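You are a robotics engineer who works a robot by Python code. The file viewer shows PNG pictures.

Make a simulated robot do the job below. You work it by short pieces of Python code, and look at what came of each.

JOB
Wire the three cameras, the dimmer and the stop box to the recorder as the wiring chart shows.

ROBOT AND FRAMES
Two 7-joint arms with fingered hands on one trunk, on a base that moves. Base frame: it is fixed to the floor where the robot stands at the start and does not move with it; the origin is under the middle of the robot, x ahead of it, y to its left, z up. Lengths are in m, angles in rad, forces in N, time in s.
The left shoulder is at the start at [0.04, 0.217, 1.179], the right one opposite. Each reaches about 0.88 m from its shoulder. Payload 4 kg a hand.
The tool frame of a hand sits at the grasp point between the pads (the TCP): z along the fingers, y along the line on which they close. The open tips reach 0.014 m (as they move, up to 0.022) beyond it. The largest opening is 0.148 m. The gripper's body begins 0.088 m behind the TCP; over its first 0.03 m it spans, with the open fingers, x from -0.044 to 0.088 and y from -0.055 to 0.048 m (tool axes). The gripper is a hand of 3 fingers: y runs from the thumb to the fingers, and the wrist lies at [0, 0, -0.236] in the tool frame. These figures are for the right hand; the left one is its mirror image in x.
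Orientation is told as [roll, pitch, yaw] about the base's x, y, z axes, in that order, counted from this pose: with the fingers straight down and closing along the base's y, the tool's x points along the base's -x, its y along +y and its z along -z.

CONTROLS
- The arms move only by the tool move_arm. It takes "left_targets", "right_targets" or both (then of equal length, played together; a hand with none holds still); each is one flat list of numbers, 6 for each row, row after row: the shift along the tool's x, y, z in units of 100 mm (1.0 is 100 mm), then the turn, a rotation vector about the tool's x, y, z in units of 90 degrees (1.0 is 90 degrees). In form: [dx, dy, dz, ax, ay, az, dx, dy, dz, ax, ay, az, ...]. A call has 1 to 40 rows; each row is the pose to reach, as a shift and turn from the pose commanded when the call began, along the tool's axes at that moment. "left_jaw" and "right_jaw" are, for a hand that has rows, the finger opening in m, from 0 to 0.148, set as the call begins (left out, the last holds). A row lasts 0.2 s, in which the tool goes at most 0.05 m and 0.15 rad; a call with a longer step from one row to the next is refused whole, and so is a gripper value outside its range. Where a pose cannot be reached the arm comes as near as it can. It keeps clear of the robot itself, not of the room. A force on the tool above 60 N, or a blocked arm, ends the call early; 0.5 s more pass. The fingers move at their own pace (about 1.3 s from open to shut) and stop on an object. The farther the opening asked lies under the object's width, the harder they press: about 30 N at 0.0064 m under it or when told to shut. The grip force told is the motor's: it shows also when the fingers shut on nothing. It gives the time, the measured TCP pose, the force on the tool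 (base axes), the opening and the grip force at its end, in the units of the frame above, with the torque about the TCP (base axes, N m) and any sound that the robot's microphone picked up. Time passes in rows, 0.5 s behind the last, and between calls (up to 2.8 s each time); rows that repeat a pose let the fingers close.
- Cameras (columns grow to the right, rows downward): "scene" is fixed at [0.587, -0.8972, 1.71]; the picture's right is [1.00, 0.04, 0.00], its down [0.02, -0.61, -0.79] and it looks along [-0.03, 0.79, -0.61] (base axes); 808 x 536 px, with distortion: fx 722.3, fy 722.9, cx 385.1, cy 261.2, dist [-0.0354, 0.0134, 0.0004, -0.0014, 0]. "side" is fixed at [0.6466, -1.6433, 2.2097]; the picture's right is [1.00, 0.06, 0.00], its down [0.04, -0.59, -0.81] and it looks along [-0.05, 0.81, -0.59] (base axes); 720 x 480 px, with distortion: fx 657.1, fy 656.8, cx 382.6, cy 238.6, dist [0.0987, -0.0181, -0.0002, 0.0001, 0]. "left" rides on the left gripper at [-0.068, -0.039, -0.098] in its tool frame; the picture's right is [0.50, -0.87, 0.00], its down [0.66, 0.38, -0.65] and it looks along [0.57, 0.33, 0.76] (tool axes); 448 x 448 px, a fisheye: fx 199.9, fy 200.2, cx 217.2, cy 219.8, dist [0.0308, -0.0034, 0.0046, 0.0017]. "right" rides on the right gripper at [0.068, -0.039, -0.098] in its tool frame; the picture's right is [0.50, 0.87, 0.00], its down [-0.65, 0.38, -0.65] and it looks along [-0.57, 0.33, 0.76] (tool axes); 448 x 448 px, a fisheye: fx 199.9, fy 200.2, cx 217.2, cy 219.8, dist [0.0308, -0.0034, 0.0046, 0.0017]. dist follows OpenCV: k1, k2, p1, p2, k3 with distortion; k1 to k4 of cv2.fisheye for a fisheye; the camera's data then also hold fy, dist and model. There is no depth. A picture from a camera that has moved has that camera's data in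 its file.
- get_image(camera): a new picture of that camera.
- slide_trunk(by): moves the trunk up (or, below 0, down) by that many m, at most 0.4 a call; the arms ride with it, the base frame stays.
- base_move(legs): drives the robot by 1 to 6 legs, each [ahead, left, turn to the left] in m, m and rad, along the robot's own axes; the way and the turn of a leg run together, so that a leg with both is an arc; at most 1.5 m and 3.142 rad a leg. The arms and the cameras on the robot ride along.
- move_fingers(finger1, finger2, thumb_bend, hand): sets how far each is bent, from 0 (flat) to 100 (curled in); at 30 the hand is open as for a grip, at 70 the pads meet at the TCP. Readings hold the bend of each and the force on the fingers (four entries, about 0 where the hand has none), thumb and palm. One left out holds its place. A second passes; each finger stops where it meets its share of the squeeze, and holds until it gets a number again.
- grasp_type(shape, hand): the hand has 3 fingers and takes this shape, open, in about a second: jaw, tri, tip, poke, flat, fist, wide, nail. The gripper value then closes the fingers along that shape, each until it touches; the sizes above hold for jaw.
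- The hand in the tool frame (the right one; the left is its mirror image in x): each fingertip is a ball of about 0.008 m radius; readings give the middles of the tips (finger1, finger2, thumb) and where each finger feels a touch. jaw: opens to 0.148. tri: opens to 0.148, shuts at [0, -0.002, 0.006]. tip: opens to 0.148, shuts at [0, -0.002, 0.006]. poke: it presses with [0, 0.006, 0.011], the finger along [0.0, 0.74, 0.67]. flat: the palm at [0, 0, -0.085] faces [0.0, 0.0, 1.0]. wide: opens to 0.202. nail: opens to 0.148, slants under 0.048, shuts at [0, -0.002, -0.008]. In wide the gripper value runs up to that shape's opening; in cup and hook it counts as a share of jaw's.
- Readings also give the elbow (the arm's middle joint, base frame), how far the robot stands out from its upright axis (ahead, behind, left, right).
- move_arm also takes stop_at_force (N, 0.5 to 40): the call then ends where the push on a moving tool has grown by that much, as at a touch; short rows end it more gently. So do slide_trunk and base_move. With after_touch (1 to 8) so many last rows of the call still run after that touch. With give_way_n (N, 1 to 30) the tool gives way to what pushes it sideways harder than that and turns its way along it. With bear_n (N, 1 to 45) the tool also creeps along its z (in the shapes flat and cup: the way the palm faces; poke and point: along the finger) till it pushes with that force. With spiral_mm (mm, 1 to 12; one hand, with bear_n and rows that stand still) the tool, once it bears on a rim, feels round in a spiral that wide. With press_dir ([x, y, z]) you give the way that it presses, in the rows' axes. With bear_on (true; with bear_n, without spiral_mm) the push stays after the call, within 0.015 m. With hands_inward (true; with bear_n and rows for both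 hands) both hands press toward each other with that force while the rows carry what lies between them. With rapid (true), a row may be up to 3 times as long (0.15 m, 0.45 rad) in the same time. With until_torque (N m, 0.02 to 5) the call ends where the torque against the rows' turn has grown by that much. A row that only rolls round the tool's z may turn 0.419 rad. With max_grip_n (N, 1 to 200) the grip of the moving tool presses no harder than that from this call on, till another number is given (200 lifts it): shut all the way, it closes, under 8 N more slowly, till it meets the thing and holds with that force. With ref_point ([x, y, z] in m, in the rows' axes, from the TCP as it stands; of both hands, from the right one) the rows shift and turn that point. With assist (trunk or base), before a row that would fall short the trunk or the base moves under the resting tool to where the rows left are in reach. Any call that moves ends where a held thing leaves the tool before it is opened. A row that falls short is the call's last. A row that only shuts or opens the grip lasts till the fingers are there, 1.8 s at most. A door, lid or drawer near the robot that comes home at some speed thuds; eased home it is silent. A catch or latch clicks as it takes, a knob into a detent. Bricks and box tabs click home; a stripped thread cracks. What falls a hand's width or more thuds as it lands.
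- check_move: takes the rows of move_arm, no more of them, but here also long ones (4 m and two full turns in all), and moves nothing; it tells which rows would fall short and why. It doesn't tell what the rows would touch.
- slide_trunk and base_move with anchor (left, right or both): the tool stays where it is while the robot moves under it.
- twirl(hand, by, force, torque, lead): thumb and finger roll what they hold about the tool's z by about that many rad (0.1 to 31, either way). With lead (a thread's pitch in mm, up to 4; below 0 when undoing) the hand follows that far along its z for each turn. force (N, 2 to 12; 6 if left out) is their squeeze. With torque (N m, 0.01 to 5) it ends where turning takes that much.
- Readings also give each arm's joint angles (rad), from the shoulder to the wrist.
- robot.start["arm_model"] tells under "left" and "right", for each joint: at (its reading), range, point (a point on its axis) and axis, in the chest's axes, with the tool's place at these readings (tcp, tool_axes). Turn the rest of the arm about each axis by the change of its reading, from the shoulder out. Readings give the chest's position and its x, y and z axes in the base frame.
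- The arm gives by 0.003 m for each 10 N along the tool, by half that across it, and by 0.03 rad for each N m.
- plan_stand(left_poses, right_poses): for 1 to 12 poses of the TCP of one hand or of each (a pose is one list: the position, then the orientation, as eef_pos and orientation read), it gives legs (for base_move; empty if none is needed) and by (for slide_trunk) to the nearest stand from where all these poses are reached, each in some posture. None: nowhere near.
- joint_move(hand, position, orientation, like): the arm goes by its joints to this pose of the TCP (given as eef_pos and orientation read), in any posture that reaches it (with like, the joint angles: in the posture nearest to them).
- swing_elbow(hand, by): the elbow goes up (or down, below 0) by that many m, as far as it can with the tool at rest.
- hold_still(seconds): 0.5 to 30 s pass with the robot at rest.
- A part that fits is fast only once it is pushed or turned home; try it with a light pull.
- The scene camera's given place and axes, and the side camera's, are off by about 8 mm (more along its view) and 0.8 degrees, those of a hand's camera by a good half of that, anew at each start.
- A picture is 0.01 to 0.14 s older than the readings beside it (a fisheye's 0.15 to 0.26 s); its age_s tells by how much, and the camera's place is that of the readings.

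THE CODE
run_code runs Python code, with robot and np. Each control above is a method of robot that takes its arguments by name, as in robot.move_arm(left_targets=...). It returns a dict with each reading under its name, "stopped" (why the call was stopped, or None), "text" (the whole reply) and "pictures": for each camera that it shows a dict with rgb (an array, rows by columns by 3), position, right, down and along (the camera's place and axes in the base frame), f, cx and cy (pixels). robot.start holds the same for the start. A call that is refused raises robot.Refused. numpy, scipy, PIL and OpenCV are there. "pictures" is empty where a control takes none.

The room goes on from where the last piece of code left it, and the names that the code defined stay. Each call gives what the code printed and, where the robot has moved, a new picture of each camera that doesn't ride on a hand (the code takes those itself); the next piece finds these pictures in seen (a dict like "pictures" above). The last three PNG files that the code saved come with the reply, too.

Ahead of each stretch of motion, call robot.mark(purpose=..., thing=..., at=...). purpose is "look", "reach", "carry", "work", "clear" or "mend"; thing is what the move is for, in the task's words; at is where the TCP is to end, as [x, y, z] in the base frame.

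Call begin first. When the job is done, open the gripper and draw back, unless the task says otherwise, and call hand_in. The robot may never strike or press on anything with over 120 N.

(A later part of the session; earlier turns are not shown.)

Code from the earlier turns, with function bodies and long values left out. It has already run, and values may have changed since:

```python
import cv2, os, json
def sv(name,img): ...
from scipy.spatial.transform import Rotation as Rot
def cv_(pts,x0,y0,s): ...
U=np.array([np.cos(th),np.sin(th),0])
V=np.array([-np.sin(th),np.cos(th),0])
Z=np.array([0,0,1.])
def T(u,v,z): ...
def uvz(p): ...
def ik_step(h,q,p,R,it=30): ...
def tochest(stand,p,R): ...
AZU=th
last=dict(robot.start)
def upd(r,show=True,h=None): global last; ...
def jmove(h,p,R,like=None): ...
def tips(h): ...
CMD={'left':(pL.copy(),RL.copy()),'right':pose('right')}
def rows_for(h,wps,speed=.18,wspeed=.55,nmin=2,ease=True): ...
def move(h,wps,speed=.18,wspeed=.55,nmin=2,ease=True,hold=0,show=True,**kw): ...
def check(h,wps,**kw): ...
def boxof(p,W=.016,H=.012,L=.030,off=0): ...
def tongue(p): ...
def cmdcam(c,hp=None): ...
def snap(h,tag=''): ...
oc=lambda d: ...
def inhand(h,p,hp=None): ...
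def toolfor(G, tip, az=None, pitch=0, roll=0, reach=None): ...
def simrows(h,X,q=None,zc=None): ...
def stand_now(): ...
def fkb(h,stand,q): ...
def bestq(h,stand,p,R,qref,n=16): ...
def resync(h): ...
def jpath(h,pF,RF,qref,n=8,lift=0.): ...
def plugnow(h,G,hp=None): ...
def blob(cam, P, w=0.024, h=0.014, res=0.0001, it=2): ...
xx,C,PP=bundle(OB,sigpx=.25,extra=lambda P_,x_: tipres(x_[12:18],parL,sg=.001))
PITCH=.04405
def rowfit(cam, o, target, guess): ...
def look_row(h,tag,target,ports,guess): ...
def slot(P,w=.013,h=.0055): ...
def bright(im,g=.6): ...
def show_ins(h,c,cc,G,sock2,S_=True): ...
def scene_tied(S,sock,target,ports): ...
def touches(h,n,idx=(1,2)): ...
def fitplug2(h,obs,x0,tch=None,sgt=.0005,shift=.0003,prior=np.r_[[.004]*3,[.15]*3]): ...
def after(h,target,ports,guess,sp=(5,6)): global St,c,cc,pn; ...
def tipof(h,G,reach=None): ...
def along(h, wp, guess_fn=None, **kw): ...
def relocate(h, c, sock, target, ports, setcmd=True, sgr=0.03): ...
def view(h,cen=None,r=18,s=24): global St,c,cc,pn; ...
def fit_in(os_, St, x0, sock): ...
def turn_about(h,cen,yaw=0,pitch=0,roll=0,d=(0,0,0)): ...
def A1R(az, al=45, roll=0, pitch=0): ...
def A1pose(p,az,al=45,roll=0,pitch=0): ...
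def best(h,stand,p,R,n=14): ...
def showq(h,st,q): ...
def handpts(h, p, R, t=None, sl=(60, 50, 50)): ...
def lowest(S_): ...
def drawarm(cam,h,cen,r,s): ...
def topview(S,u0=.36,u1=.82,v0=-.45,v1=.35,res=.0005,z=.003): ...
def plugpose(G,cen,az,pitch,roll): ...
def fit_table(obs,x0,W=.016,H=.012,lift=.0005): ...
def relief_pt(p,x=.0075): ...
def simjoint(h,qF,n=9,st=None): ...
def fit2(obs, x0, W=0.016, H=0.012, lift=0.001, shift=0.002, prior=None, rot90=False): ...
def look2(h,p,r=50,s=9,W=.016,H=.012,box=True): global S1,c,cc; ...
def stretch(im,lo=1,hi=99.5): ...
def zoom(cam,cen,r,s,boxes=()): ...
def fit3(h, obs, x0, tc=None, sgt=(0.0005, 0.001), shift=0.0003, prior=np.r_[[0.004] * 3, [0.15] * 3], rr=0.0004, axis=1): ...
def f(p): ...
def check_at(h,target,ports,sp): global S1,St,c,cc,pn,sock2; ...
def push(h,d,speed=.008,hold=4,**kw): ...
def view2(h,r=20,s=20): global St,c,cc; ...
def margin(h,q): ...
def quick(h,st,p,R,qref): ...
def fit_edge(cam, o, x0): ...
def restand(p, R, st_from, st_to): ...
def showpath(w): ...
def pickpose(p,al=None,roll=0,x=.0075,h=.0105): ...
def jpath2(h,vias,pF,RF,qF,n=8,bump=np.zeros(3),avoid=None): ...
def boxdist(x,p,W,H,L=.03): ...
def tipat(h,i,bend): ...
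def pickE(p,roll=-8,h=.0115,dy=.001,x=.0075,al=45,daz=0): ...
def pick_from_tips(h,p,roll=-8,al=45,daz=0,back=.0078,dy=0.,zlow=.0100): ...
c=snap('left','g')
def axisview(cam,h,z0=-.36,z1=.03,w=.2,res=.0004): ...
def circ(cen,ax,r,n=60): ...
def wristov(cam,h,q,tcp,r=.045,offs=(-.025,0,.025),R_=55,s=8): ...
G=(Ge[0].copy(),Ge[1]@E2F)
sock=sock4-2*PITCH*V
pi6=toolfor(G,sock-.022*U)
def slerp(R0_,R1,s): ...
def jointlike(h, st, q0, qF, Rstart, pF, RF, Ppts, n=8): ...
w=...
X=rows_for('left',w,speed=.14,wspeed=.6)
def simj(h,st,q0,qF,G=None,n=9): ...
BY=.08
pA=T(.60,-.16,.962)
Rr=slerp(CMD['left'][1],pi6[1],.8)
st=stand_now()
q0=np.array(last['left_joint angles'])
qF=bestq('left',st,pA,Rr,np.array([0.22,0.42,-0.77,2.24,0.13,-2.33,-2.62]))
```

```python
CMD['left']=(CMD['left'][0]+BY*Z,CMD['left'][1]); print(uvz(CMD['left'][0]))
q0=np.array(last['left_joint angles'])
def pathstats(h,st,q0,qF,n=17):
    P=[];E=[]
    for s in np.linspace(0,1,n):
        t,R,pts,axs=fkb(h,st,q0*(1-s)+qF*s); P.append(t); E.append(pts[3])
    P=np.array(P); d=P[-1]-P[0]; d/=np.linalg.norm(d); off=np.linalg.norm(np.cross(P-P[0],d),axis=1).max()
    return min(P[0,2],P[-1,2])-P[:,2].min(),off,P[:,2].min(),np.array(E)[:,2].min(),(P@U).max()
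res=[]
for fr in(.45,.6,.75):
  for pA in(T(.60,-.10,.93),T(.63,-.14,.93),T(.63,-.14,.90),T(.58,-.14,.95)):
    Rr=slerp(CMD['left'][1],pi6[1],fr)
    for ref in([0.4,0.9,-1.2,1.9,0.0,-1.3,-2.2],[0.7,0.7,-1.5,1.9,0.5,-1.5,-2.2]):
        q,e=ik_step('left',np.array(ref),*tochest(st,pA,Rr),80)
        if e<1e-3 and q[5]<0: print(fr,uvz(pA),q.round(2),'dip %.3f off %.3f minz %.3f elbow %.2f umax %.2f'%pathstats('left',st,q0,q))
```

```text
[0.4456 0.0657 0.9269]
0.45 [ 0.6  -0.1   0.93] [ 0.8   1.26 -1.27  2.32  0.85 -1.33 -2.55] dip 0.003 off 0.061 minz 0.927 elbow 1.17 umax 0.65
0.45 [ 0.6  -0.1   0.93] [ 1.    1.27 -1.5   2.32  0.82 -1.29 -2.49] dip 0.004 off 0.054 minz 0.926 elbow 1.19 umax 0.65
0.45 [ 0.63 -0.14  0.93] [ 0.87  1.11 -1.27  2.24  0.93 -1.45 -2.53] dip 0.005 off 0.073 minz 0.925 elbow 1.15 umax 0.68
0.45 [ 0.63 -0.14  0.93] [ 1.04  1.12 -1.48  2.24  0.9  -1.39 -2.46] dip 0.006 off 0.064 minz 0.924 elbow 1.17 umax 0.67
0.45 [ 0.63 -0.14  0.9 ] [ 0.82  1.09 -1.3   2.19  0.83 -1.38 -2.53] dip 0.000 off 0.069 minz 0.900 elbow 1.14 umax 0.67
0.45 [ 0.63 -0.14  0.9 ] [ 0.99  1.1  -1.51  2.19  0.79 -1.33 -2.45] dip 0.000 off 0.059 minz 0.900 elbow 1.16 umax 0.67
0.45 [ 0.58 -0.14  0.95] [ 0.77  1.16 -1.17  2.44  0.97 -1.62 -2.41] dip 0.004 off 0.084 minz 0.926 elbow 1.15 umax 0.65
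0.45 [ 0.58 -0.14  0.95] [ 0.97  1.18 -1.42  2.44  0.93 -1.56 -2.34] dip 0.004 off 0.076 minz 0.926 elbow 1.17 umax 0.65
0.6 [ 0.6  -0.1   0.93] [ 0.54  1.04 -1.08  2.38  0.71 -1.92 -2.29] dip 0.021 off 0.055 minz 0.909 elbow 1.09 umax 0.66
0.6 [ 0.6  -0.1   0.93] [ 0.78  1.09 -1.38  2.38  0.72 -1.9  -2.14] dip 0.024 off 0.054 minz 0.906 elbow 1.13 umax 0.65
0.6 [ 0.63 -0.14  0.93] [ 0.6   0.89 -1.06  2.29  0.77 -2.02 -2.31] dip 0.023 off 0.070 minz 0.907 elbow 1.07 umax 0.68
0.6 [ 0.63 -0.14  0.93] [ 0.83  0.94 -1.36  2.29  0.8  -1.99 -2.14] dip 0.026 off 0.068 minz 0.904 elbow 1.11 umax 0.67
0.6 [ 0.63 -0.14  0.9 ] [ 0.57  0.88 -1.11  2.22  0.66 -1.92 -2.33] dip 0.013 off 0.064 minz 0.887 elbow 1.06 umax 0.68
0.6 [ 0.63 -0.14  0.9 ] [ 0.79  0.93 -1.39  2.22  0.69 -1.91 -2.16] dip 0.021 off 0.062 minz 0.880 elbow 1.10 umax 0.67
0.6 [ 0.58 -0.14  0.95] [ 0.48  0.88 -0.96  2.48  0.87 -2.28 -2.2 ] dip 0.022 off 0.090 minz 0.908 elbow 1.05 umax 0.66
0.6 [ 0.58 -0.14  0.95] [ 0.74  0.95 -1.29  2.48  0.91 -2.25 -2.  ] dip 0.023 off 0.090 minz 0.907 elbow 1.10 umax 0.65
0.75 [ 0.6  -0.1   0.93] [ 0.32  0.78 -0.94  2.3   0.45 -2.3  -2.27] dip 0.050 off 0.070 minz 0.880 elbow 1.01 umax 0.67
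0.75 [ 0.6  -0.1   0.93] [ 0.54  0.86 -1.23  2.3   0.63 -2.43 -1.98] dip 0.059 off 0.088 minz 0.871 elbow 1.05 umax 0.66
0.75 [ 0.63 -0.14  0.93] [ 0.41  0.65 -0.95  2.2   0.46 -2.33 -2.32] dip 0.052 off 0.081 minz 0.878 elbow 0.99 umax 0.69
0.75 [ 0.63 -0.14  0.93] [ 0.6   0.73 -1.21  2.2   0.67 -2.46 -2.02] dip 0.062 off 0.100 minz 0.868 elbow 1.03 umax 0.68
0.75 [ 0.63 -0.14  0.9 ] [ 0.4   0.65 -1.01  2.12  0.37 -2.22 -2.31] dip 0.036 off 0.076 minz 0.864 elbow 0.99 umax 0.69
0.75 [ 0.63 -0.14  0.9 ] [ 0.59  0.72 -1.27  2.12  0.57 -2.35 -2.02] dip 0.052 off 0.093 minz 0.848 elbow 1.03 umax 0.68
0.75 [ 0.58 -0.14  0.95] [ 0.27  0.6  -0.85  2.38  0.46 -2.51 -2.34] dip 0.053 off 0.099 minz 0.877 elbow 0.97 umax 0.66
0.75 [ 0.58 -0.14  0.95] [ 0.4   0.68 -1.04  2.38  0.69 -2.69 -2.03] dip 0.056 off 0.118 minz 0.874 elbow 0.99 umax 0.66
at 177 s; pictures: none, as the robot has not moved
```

```python
pA=T(.62,-.14,.92); Rr=slerp(CMD['left'][1],pi6[1],.5)
qF,e=ik_step('left',np.array([0.95,1.05,-1.45,2.24,0.85,-1.55,-2.38]),*tochest(st,pA,Rr),80); print(qF.round(2),e,pathstats('left',st,q0,qF))
r=jmove('left',pA,Rr,like=qF); CMD['left']=(pA,Rr); tips('left')
print([ (k,uvz(last[k])) for k in last if 'elbow' in k])
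w=[(pi6[0]-.025*U+.025*Z,slerp(Rr,pi6[1],.88)),pi6]
X=rows_for('left',w,speed=.1,wspeed=.5); simrows('left',X); print(check('left',w,speed=.1,wspeed=.5))
c=snap('left','c'); sv('b.png',cv2.resize(c['rgb'],None,fx=2,fy=2,interpolation=cv2.INTER_CUBIC))
```

```text
[ 0.92  1.07 -1.43  2.29  0.81 -1.6  -2.32] 5.3634613135185884e-06 (np.float64(0.005482054726876129), np.float64(0.06076752852651746), np.float64(0.914515073090738), np.float64(1.1459458827631779), np.float64(0.6635761245580996))
Traceback (most recent call last):
  File "code163", line 3, in <module>
    r=jmove('left',pA,Rr,like=qF); CMD['left']=(pA,Rr); tips('left')
  File "code15", line 4, in jmove
    return upd(robot.joint_move(**kw),h=h)
               ~~~~~~~~~~~~~~~~^^^^^^
Refused: it found no way there; nothing moved
at 177 s; pictures: scene, side
```

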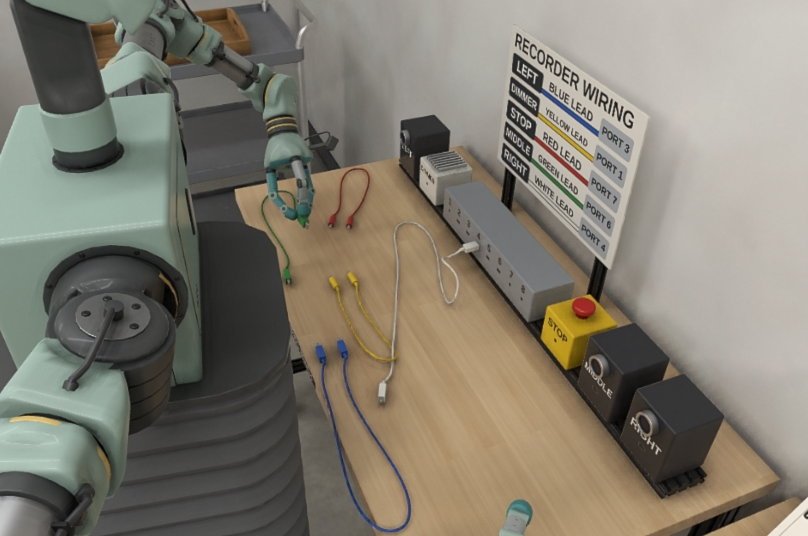

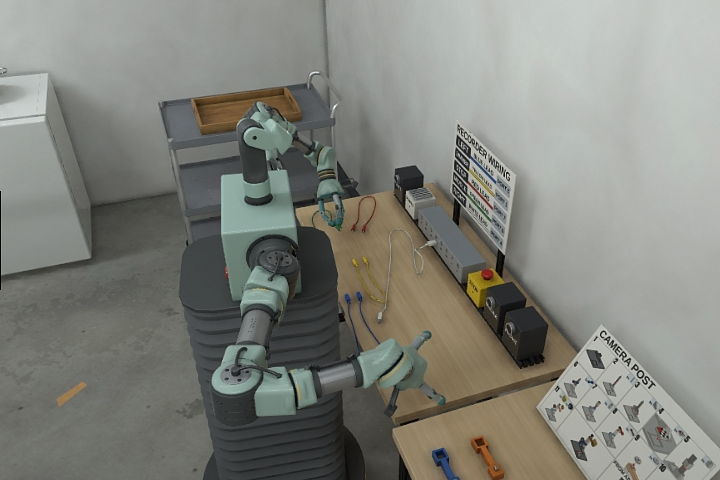

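```python
def jline(h,st,q0,qF,pF,RF,n=8):
    t0,R0_=fkb(h,st,q0)[:2]; dp=CMD[h][0]-t0; dr=Rot.from_matrix(CMD[h][1]@R0_.T).as_rotvec(); w=[]
    for s in np.linspace(0,1,n+1)[1:-1]:
        t,R=fkb(h,st,q0*(1-s)+qF*s)[:2]; w.append((t+dp*(1-s),Rot.from_rotvec(dr*(1-s)).as_matrix()@R))
    return w+[(pF,RF)]
w1_=jline('left',st,q0,qF,pA,Rr)
print(check('left',w1_))
w=w1_+[(pi6[0]-.025*U+.025*Z,slerp(Rr,pi6[1],.88)),pi6]
print(check('left',w))
print(check('left',w+[(pi6[0]+.045*U,pi6[1])]))
X=rows_for('left',w); print(len(X)); simrows('left',X)
print({k:v for k,v in last.items() if 'stand' in k or 'elbow' in k})
```

```text
every row is in reach
left fingertips at the last pose, as now bent (base frame): [[0.63, 0.129, 0.922], [0.621, 0.117, 0.911], [0.64, 0.107, 0.922]]
every row is in reach
left fingertips at the last pose, as now bent (base frame): [[0.708, 0.156, 0.846], [0.708, 0.155, 0.828], [0.728, 0.147, 0.837]]
every row is in reach
left fingertips at the last pose, as now bent (base frame): [[0.749, 0.174, 0.846], [0.749, 0.173, 0.828], [0.769, 0.165, 0.837]]
24
2 [ 0.43  1.6  -1.14  1.63 -0.73  1.02 -2.32] e 0.0000 elbow [0.25 0.21 1.25] wrist [0.47 0.2  1.07] ax6z -0.18
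5 [ 0.45  1.5  -1.12  1.75 -0.48  0.53 -2.28] e 0.0000 elbow [0.27 0.2  1.22] wrist [0.48 0.13 1.05] ax6z -0.38
8 [ 0.93  1.36 -1.6   1.94 -0.28 -0.24 -1.99] e 0.0000 elbow [0.32 0.18 1.2 ] wrist [0.49 0.03 1.05] ax6z -0.48
11 [ 1.2   1.16 -1.83  2.17  0.46 -1.1  -2.13] e 0.0002 elbow [0.38 0.14 1.19] wrist [ 0.48 -0.09  1.07] ax6z -0.27
14 [ 1.25  0.98 -1.86  2.27  0.84 -1.7  -2.07] e 0.0000 elbow [0.43 0.1  1.19] wrist [ 0.47 -0.16  1.09] ax6z -0.04
17 [ 1.08  0.74 -1.85  2.1   0.92 -2.31 -1.66] e 0.0000 elbow [0.46 0.03 1.12] wrist [ 0.46 -0.23  1.02] ax6z 0.14
20 [ 0.89  0.52 -1.77  1.69  0.89 -2.64 -1.43] e 0.0000 elbow [ 0.46 -0.03  1.05] wrist [ 0.49 -0.28  0.93] ax6z 0.21
23 [ 0.88  0.3  -1.88  1.17  0.8  -2.49 -1.41] e 0.0001 elbow [ 0.46 -0.11  1.03] wrist [ 0.54 -0.31  0.85] ax6z 0.15
{'left_elbow': [0.1422, 0.2883, 1.2794], 'right_elbow': [0.3454, -0.8502, 1.2929], 'stands out': [0.382, 0.276, 0.702, 0.641]}
at 177 s; pictures: scene, side
```

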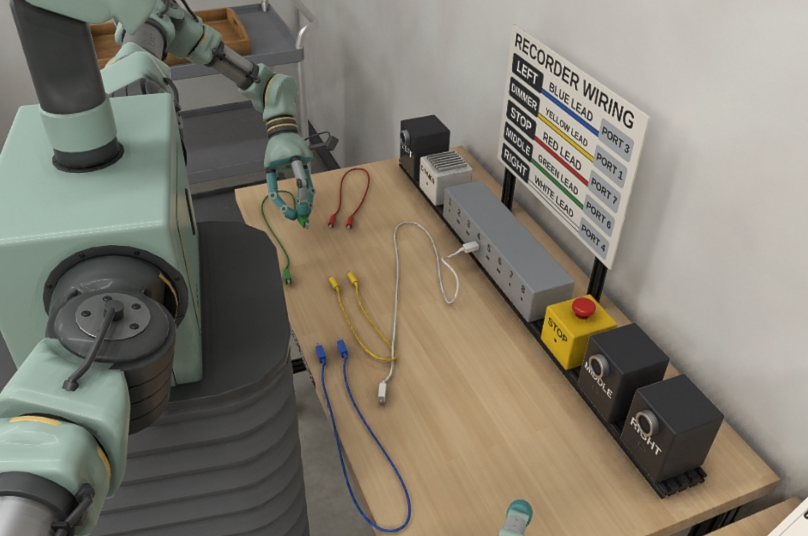

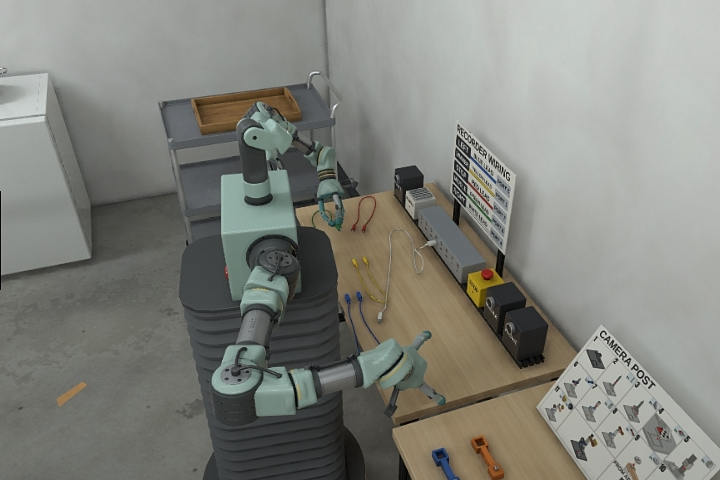

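```python
r=move('left',w1_,speed=.16,wspeed=.55); tips('left')
print(uvz(last['left_elbow']))
w=[(pi6[0]-.025*U+.025*Z,slerp(Rr,pi6[1],.88)),pi6]
X=rows_for('left',w,speed=.1,wspeed=.5); simrows('left',X); print(check('left',w,speed=.1,wspeed=.5))
c=snap('left','c'); sv('b.png',cv2.resize(c['rgb'],None,fx=2,fy=2,interpolation=cv2.INTER_CUBIC))
```

```text
t 181.4 left uvz [ 0.6196 -0.1406  0.9212] F [ 0.8 -0.5  0. ] w 0.0079 gf 5.7 q [ 1.17  1.09 -1.74  2.31  0.78 -1.55 -2.19]
  rows 15 err mm [-0.4 -0.6  1.2] rot [ 0.     0.001 -0.002]
bend [70.0, 70.0, 64.0] rho [0.0094 0.0081 0.0192] z [0.0041 0.005  0.0063] ff [5.4, 6.1, 0.0, 0.1, 0.0, 0.0] w 0.0079 gf 5.7 {'left_touch': [[-0.0027, 0.0036, 0.006], [0.0029, 0.0032, 0.006], None]}
[0.4064 0.1241 1.1852]
2 [ 1.04  0.88 -1.72  2.25  0.8  -2.09 -1.86] e 0.0000 elbow [0.43 0.08 1.13] wrist [ 0.45 -0.19  1.06] ax6z -0.03
5 [ 0.86  0.65 -1.65  1.94  0.8  -2.54 -1.62] e 0.0000 elbow [0.44 0.01 1.06] wrist [ 0.47 -0.26  0.98] ax6z 0.08
8 [ 0.78  0.44 -1.63  1.48  0.65 -2.56 -1.57] e 0.0000 elbow [ 0.44 -0.06  1.02] wrist [ 0.51 -0.3   0.89] ax6z 0.05
10 [ 0.81  0.32 -1.73  1.17  0.63 -2.44 -1.53] e 0.0000 elbow [ 0.44 -0.1   1.02] wrist [ 0.54 -0.31  0.85] ax6z 0.04
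every row is in reach
left fingertips at the last pose, as now bent (base frame): [[0.708, 0.156, 0.846], [0.708, 0.155, 0.828], [0.728, 0.147, 0.837]]
at 181 s; pictures: scene, side, b.png
```

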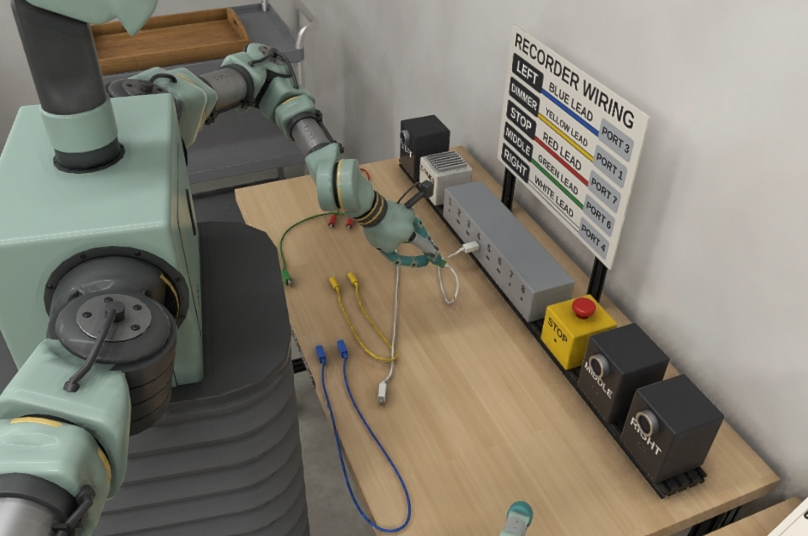

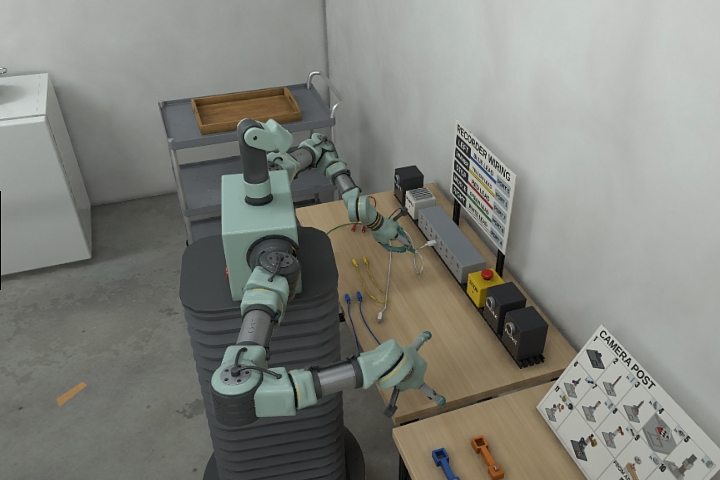

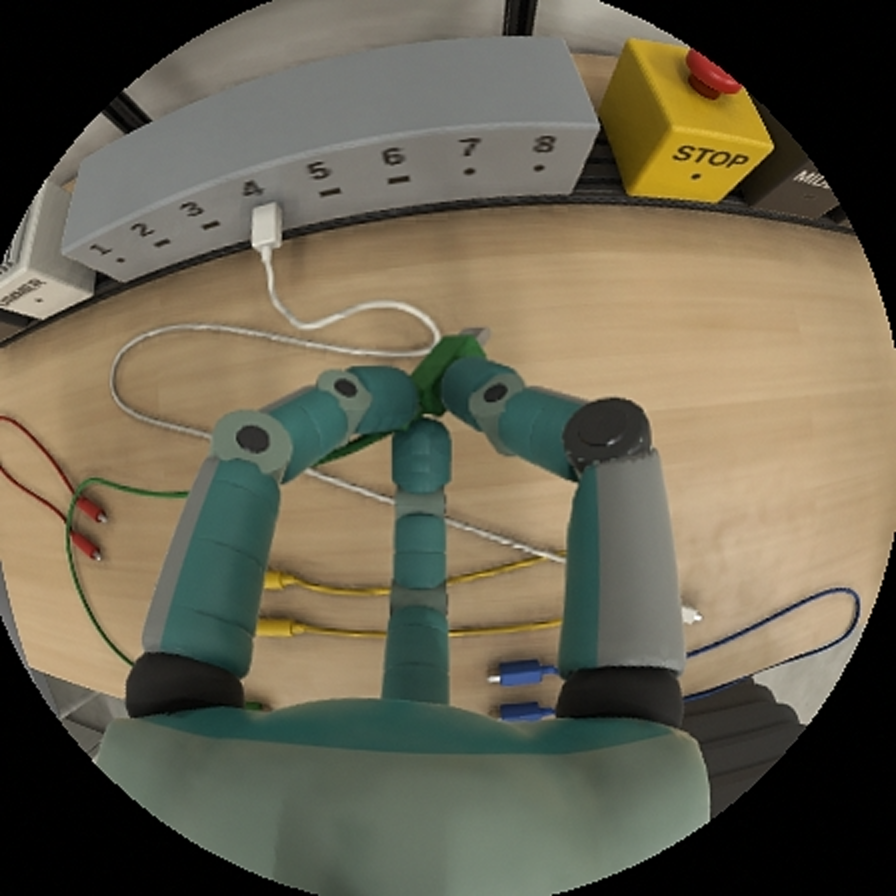

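```python
r=move('left',w,speed=.1,wspeed=.5,hold=3); tips('left'); print(uvz(last['left_elbow']))
c=snap('left','c'); cc=cmdcam(c); S1=dict(C['S'],rgb=robot.get_image(camera='scene')['pictures']['scene']['rgb'])
sv('b.png',cv2.resize(c['rgb'],None,fx=2,fy=2,interpolation=cv2.INTER_CUBIC))
pn=plugnow('left',G); bx=[boxof(pn),tongue(pn)]+[slot(sock+k*PITCH*V) for k in(0,1,-1,-2)]
sv('a.png',np.hstack([zoom(cc,pn[:3]+.02*U,45,10,bx),zoom(S1,pn[:3]+.02*U,45,10,bx)]))
```

```text
t 184.3 left uvz [ 0.711  -0.1472  0.8358] F [ 0.3  0.9 -0.7] w 0.0086 gf 6.2 q [ 0.82  0.34 -1.75  1.21  0.68 -2.5  -1.48]
  rows 14 err mm [ 2.1 -1.  -0.2] rot [-0.    -0.002  0.004]
bend [70.0, 70.0, 64.0] rho [0.0094 0.0081 0.0192] z [0.0041 0.005  0.0063] ff [5.3, 6.1, 0.0, 0.1, 0.1, 0.1] w 0.0086 gf 6.2 {'left_touch': [[-0.0029, 0.0028, 0.0073], [0.0037, 0.0039, 0.0052], None]}
[ 0.4504 -0.1005  1.0172]
crop origin 191 124 scale 10 size 900 
crop origin 442 227 scale 10 size 900
at 184 s; pictures: scene, side, b.png, a.png
```

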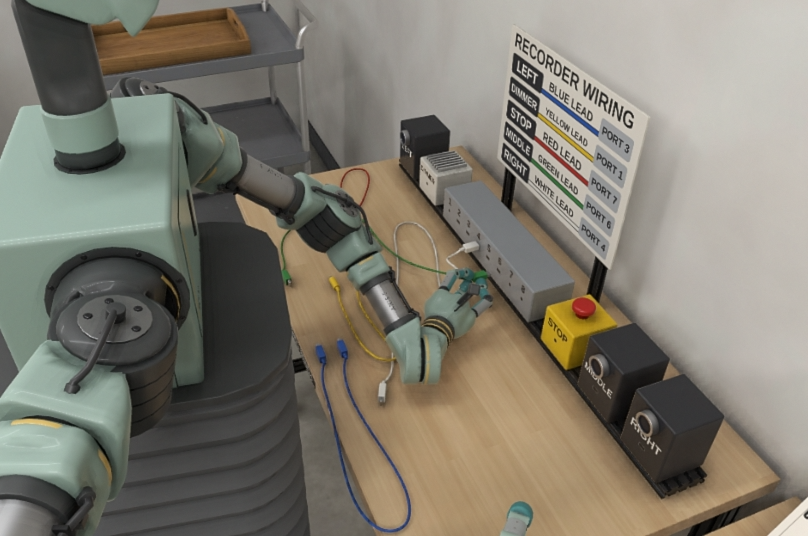

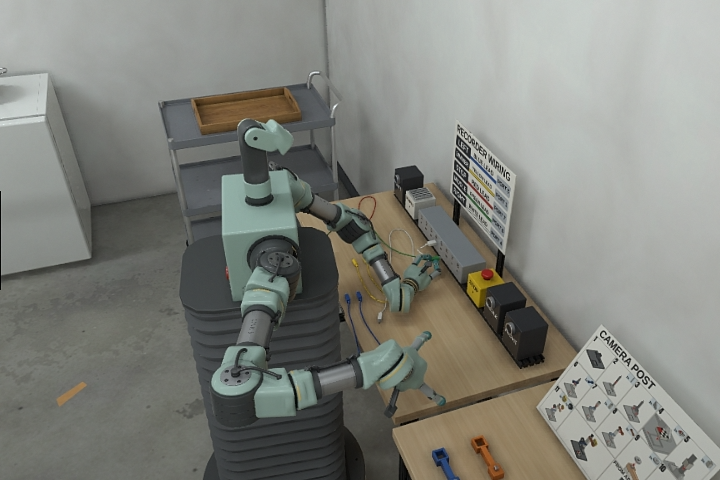

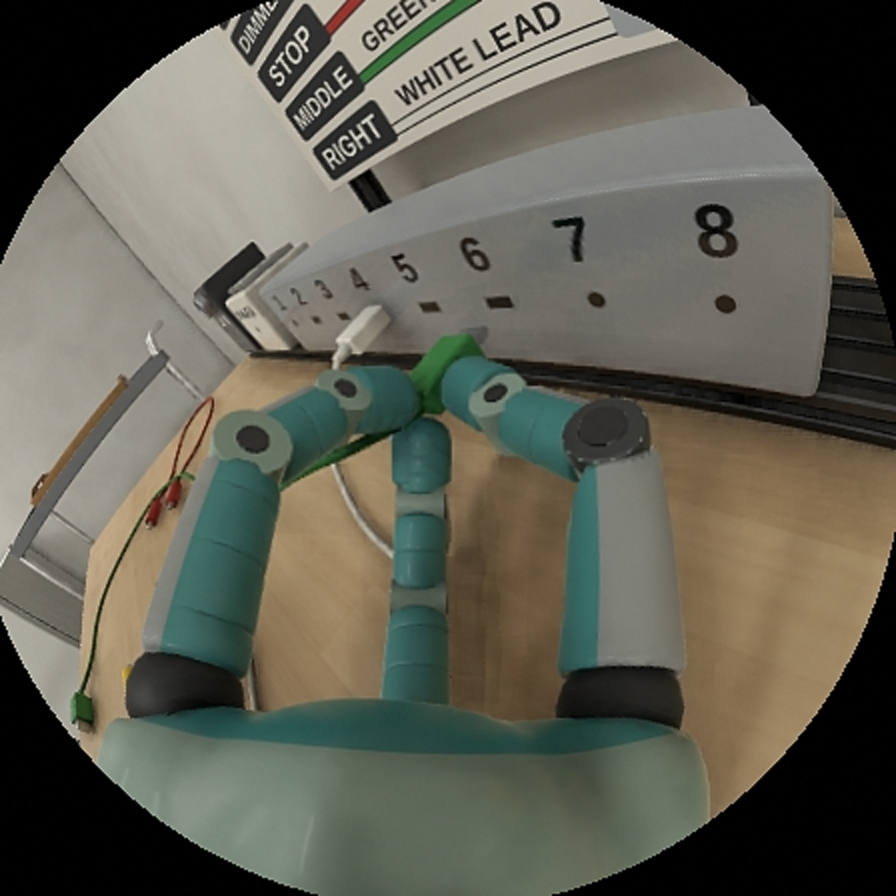

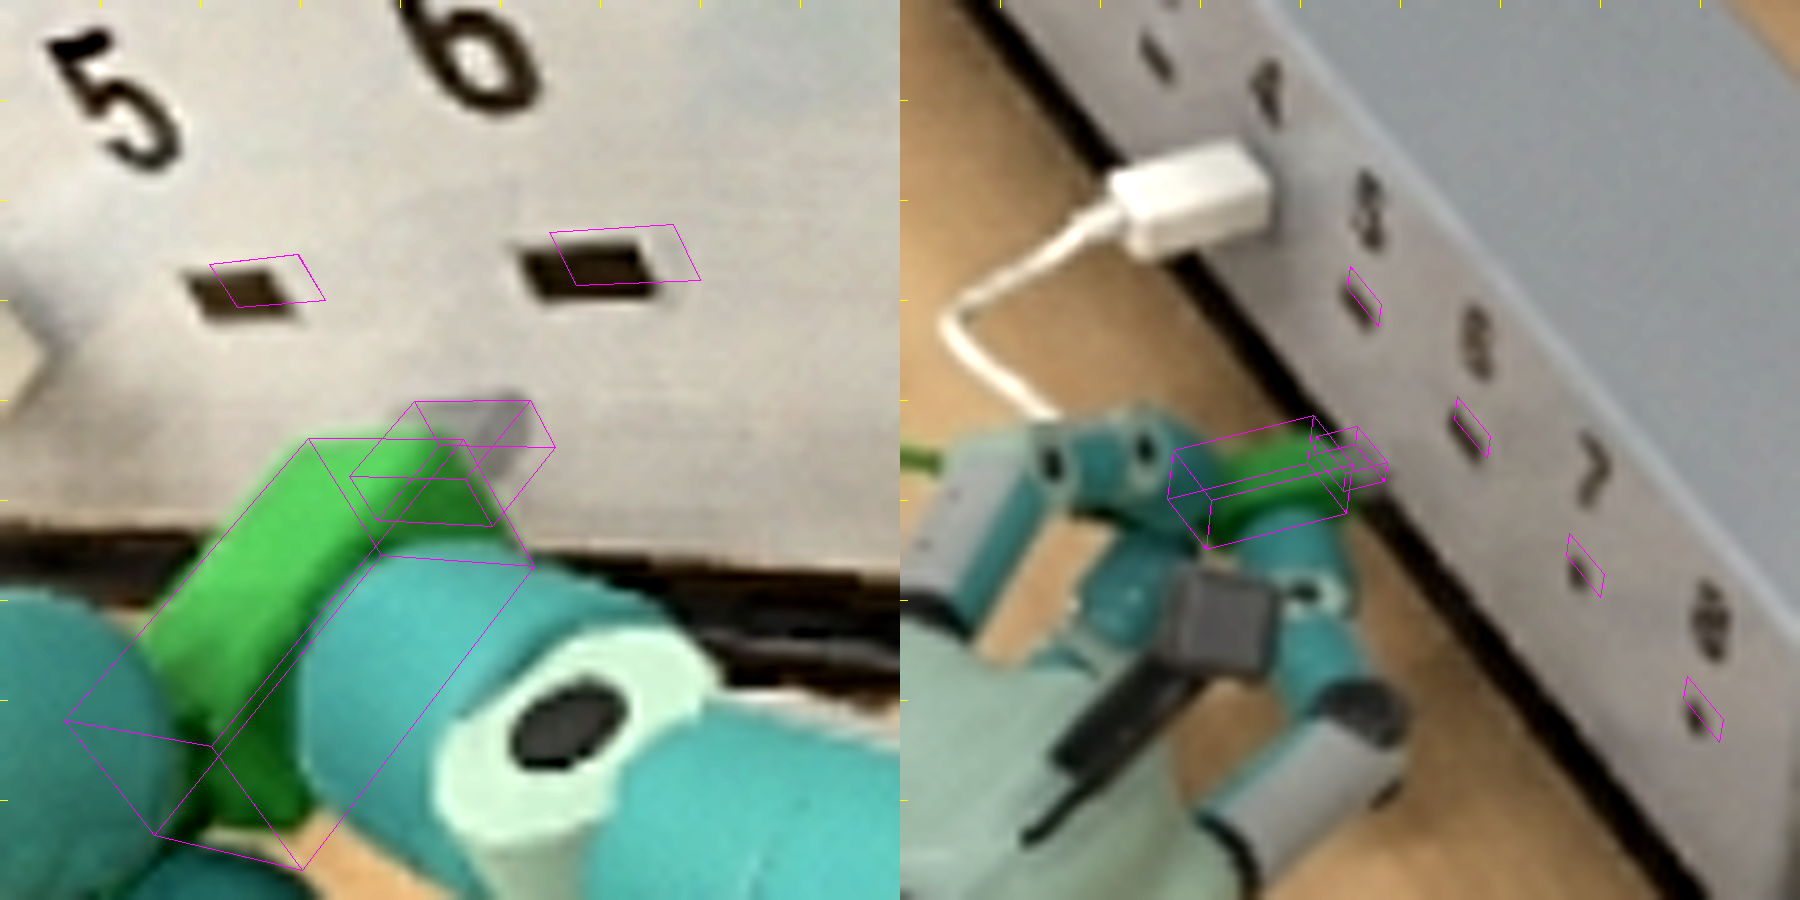

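```python
g0=sock+.003*V-.001*Z-.001*U
c,cc,sock=look_row('left','row6',6,[3,5,6,7,8],g0)
for k in(2,3,5,6,7,8):
    P=sock-(k-6)*PITCH*V; b=blob(cc,P,it=3); print(k,(uvz(b[1]-P)*1000).round(2),(np.array(b[2])*1000).round(1))
S1=dict(C['S'],rgb=robot.get_image(camera='scene')['pictures']['scene']['rgb']); St=scene_tied(S1,sock,6,[3,5,6,7,8])
sv('a.png',np.hstack([zoom(cc,pn[:3]+.003*U,30,15),zoom(St,pn[:3]+.008*U,15,30)]))
```

```text
socket [ 0.7783 -0.1343  0.834 ] dir [ 0.0061 -0.0036] rms 0.89 sd mm [0.11 0.16 0.11]
2 [-0.   -1.79  0.39] [12.3  6.2]
3 [ 0.   -1.98 -0.13] [13.8  6.3]
5 [-0.   -0.19  0.15] [13.1  5.8]
6 [ 0.   -0.06  0.02] [12.9  5.4]
7 [0.   0.14 0.02] [5.6 5.5]
8 [ 0.    0.1  -0.09] [5.6 5.5]
scene px offsets [[0.91, 1.4], [0.86, 1.54], [0.86, 1.51], [0.95, 1.56], [0.94, 1.6]]
crop origin 193 155 scale 15 size 900 
crop origin 467 260 scale 30 size 900
at 184 s; pictures: a.png
```

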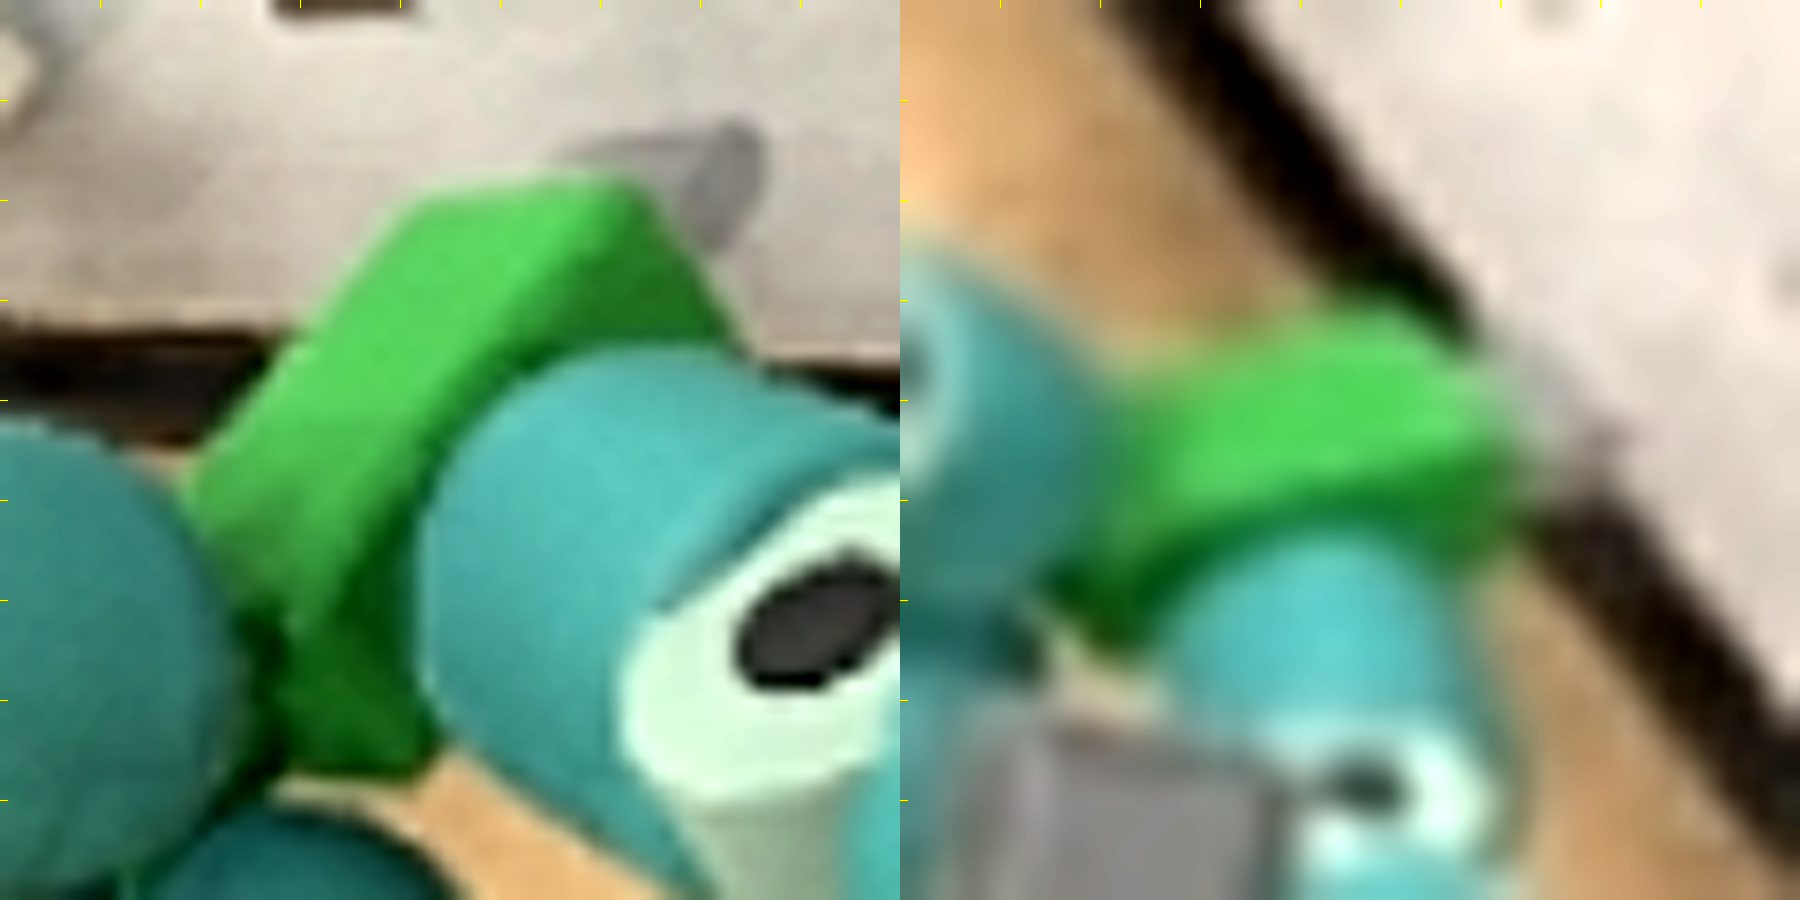

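```python
c_,cc_,s2=look_row('left','row6',6,[5,6,7,8],sock); sock=(sock+s2)/2
St=scene_tied(S1,sock,6,[3,5,6,7,8])
oh=cv_({'fLt':(420,198),'fRt':(622,170),'rRb':(420,778),'rRt':(288,625),'TLt':(565,152),'TRt':(740,118),'TRb':(772,170)},193,155,15)
os_=cv_({'fLt':(470,290),'fRt':(625,440),'fRb':(600,575),'rRb':(225,665),'TRt':(730,430)},467,260,30)
tc=touches('left',3,(0,1))
pf=fit3('left',[(cc,oh,.35),(St,os_,.5)],pn,tc=tc,axis=2,sgt=(.0005,.0015),prior=np.r_[[.004]*3,[.2]*3],rr=.0006)
pf0=fit3('left',[(cc,oh,.35),(St,os_,.5)],pn,tc=None,prior=np.r_[[.004]*3,[.2]*3],rr=.0006)
bx=[boxof(pf),tongue(pf),slot(sock)]
sv('a.png',np.hstack([zoom(cc,pn[:3]+.003*U,30,15,bx),zoom(St,pn[:3]+.008*U,15,30,bx)]))
```

```text
socket [ 0.7784 -0.1342  0.8339] dir [0.0022 0.0001] rms 0.38 sd mm [0.12 0.16 0.12]
scene px offsets [[0.89, 1.42], [0.84, 1.55], [0.84, 1.53], [0.93, 1.58], [0.92, 1.62]]
tip-sock [-20.1  -1.6   1.3] az 3.3 pitch -0.4 roll -4.7 rms 1.03 sd [0.2 0.6 0.4] [0.4 0.4 1. ] shift [-0.1 -0.1 -0.1] pinch [-23.3  -1.   -0.3]
tip-sock [-20.3  -1.8   1.4] az 3.4 pitch -0.6 roll -4.6 rms 1.05 sd [0.2 1.2 0.7] [0.6 0.6 1. ] shift [-0.1 -0.  -0.1] pinch None
crop origin 193 155 scale 15 size 900 
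crop origin 467 260 scale 30 size 900
at 184 s; pictures: a.png
```

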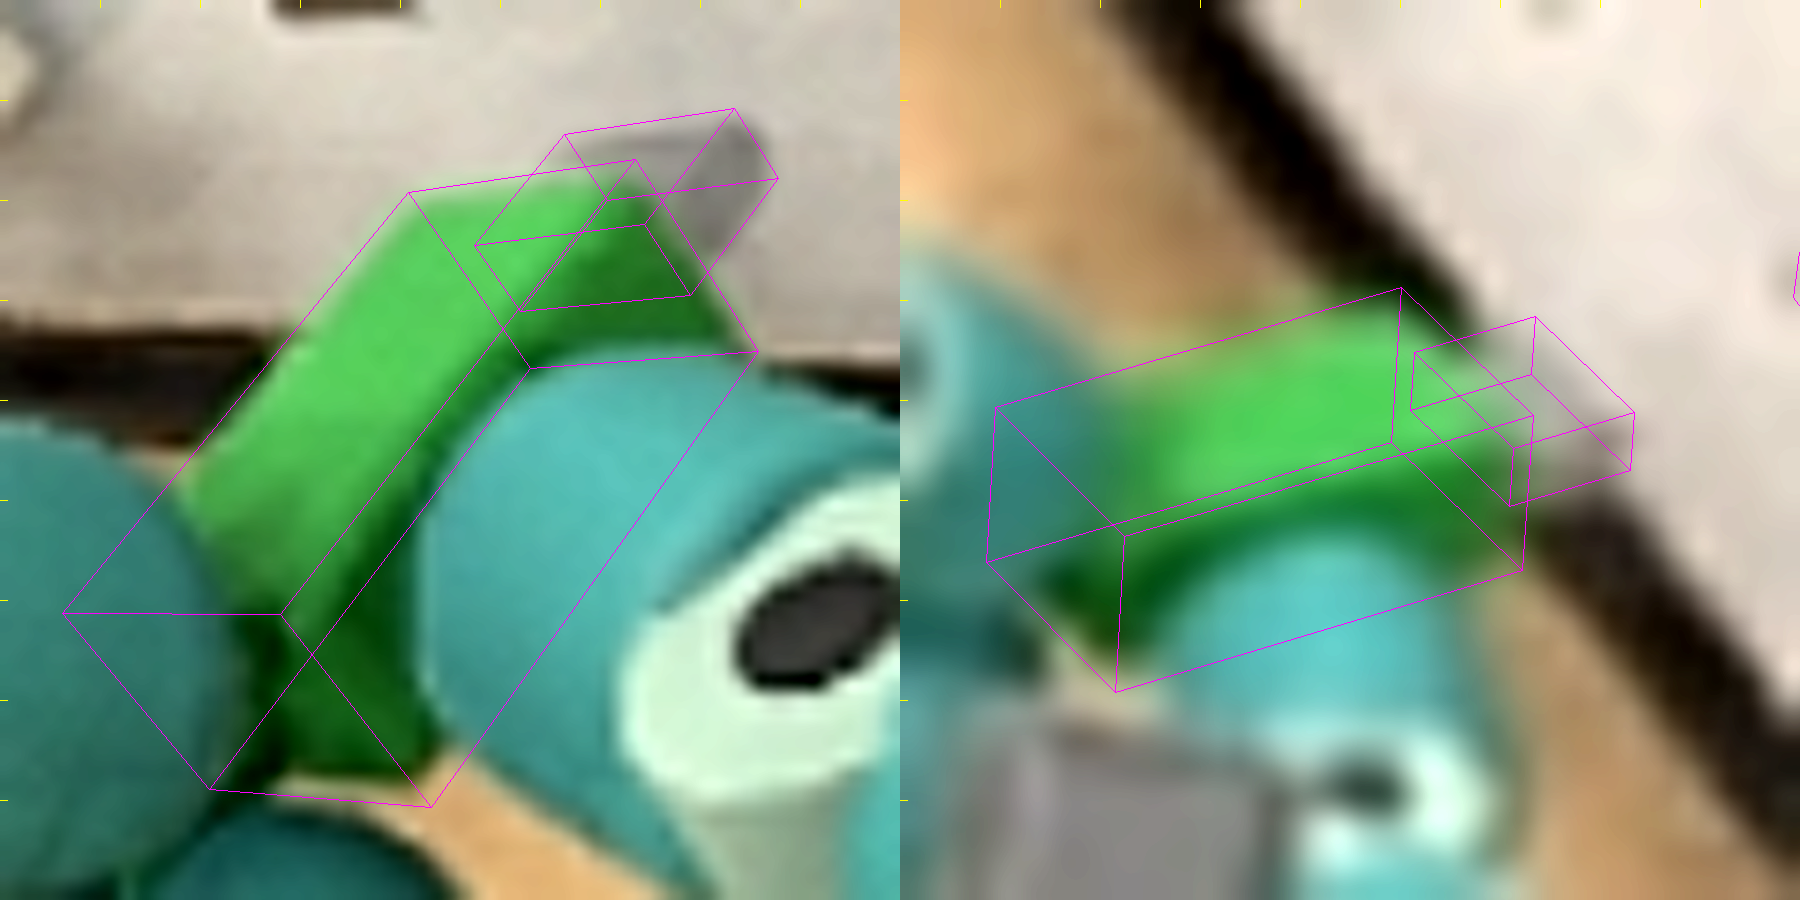

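```python
G=inhand('left',pf)
p1=toolfor(G,sock-.002*U,roll=np.radians(-.7)); print('wrist',uvz(p1[0]-.236*p1[1][:,2]))
r=move('left',[toolfor(G,sock-.008*U,roll=np.radians(-1.2)),p1],speed=.02,wspeed=.12,hold=3); tips('left')
check_at('left',6,[5,7,8],[3,5,7,8])
```

```text
wrist [ 0.5448 -0.2922  0.8327]
t 186.2 left uvz [ 0.7271 -0.1427  0.8339] F [-0.   0.7 -0.8] w 0.0086 gf 5.6 q [ 0.86  0.32 -1.87  1.13  0.62 -2.38 -1.54]
  rows 9 err mm [ 0.5 -1.1  0.1] rot [ 0.003 -0.    -0.003]
bend [70.0, 70.0, 64.0] rho [0.0094 0.0081 0.0192] z [0.0041 0.005  0.0063] ff [5.3, 6.1, 0.0, 0.0, 0.0, 0.0] w 0.0086 gf 5.6 {'left_touch': [[-0.0027, 0.0027, 0.0067], [0.0028, 0.0034, 0.0057], None]}
sockets seen off by (mm in the panel) [[0.0, -1.89, 1.09], [0.0, -1.01, 1.19], [-0.0, -0.64, 1.17]] tip - sock [-2.  0.  0.]
scene px offsets [[0.88, 1.38], [0.86, 1.58], [0.94, 1.58], [0.91, 1.62]]
crop origin 215 152 scale 18 size 648 
crop origin 215 152 scale 18 size 648 
crop origin 476 253 scale 18 size 648 
crop origin 476 253 scale 18 size 648
at 186 s; pictures: scene, side, a.png
```

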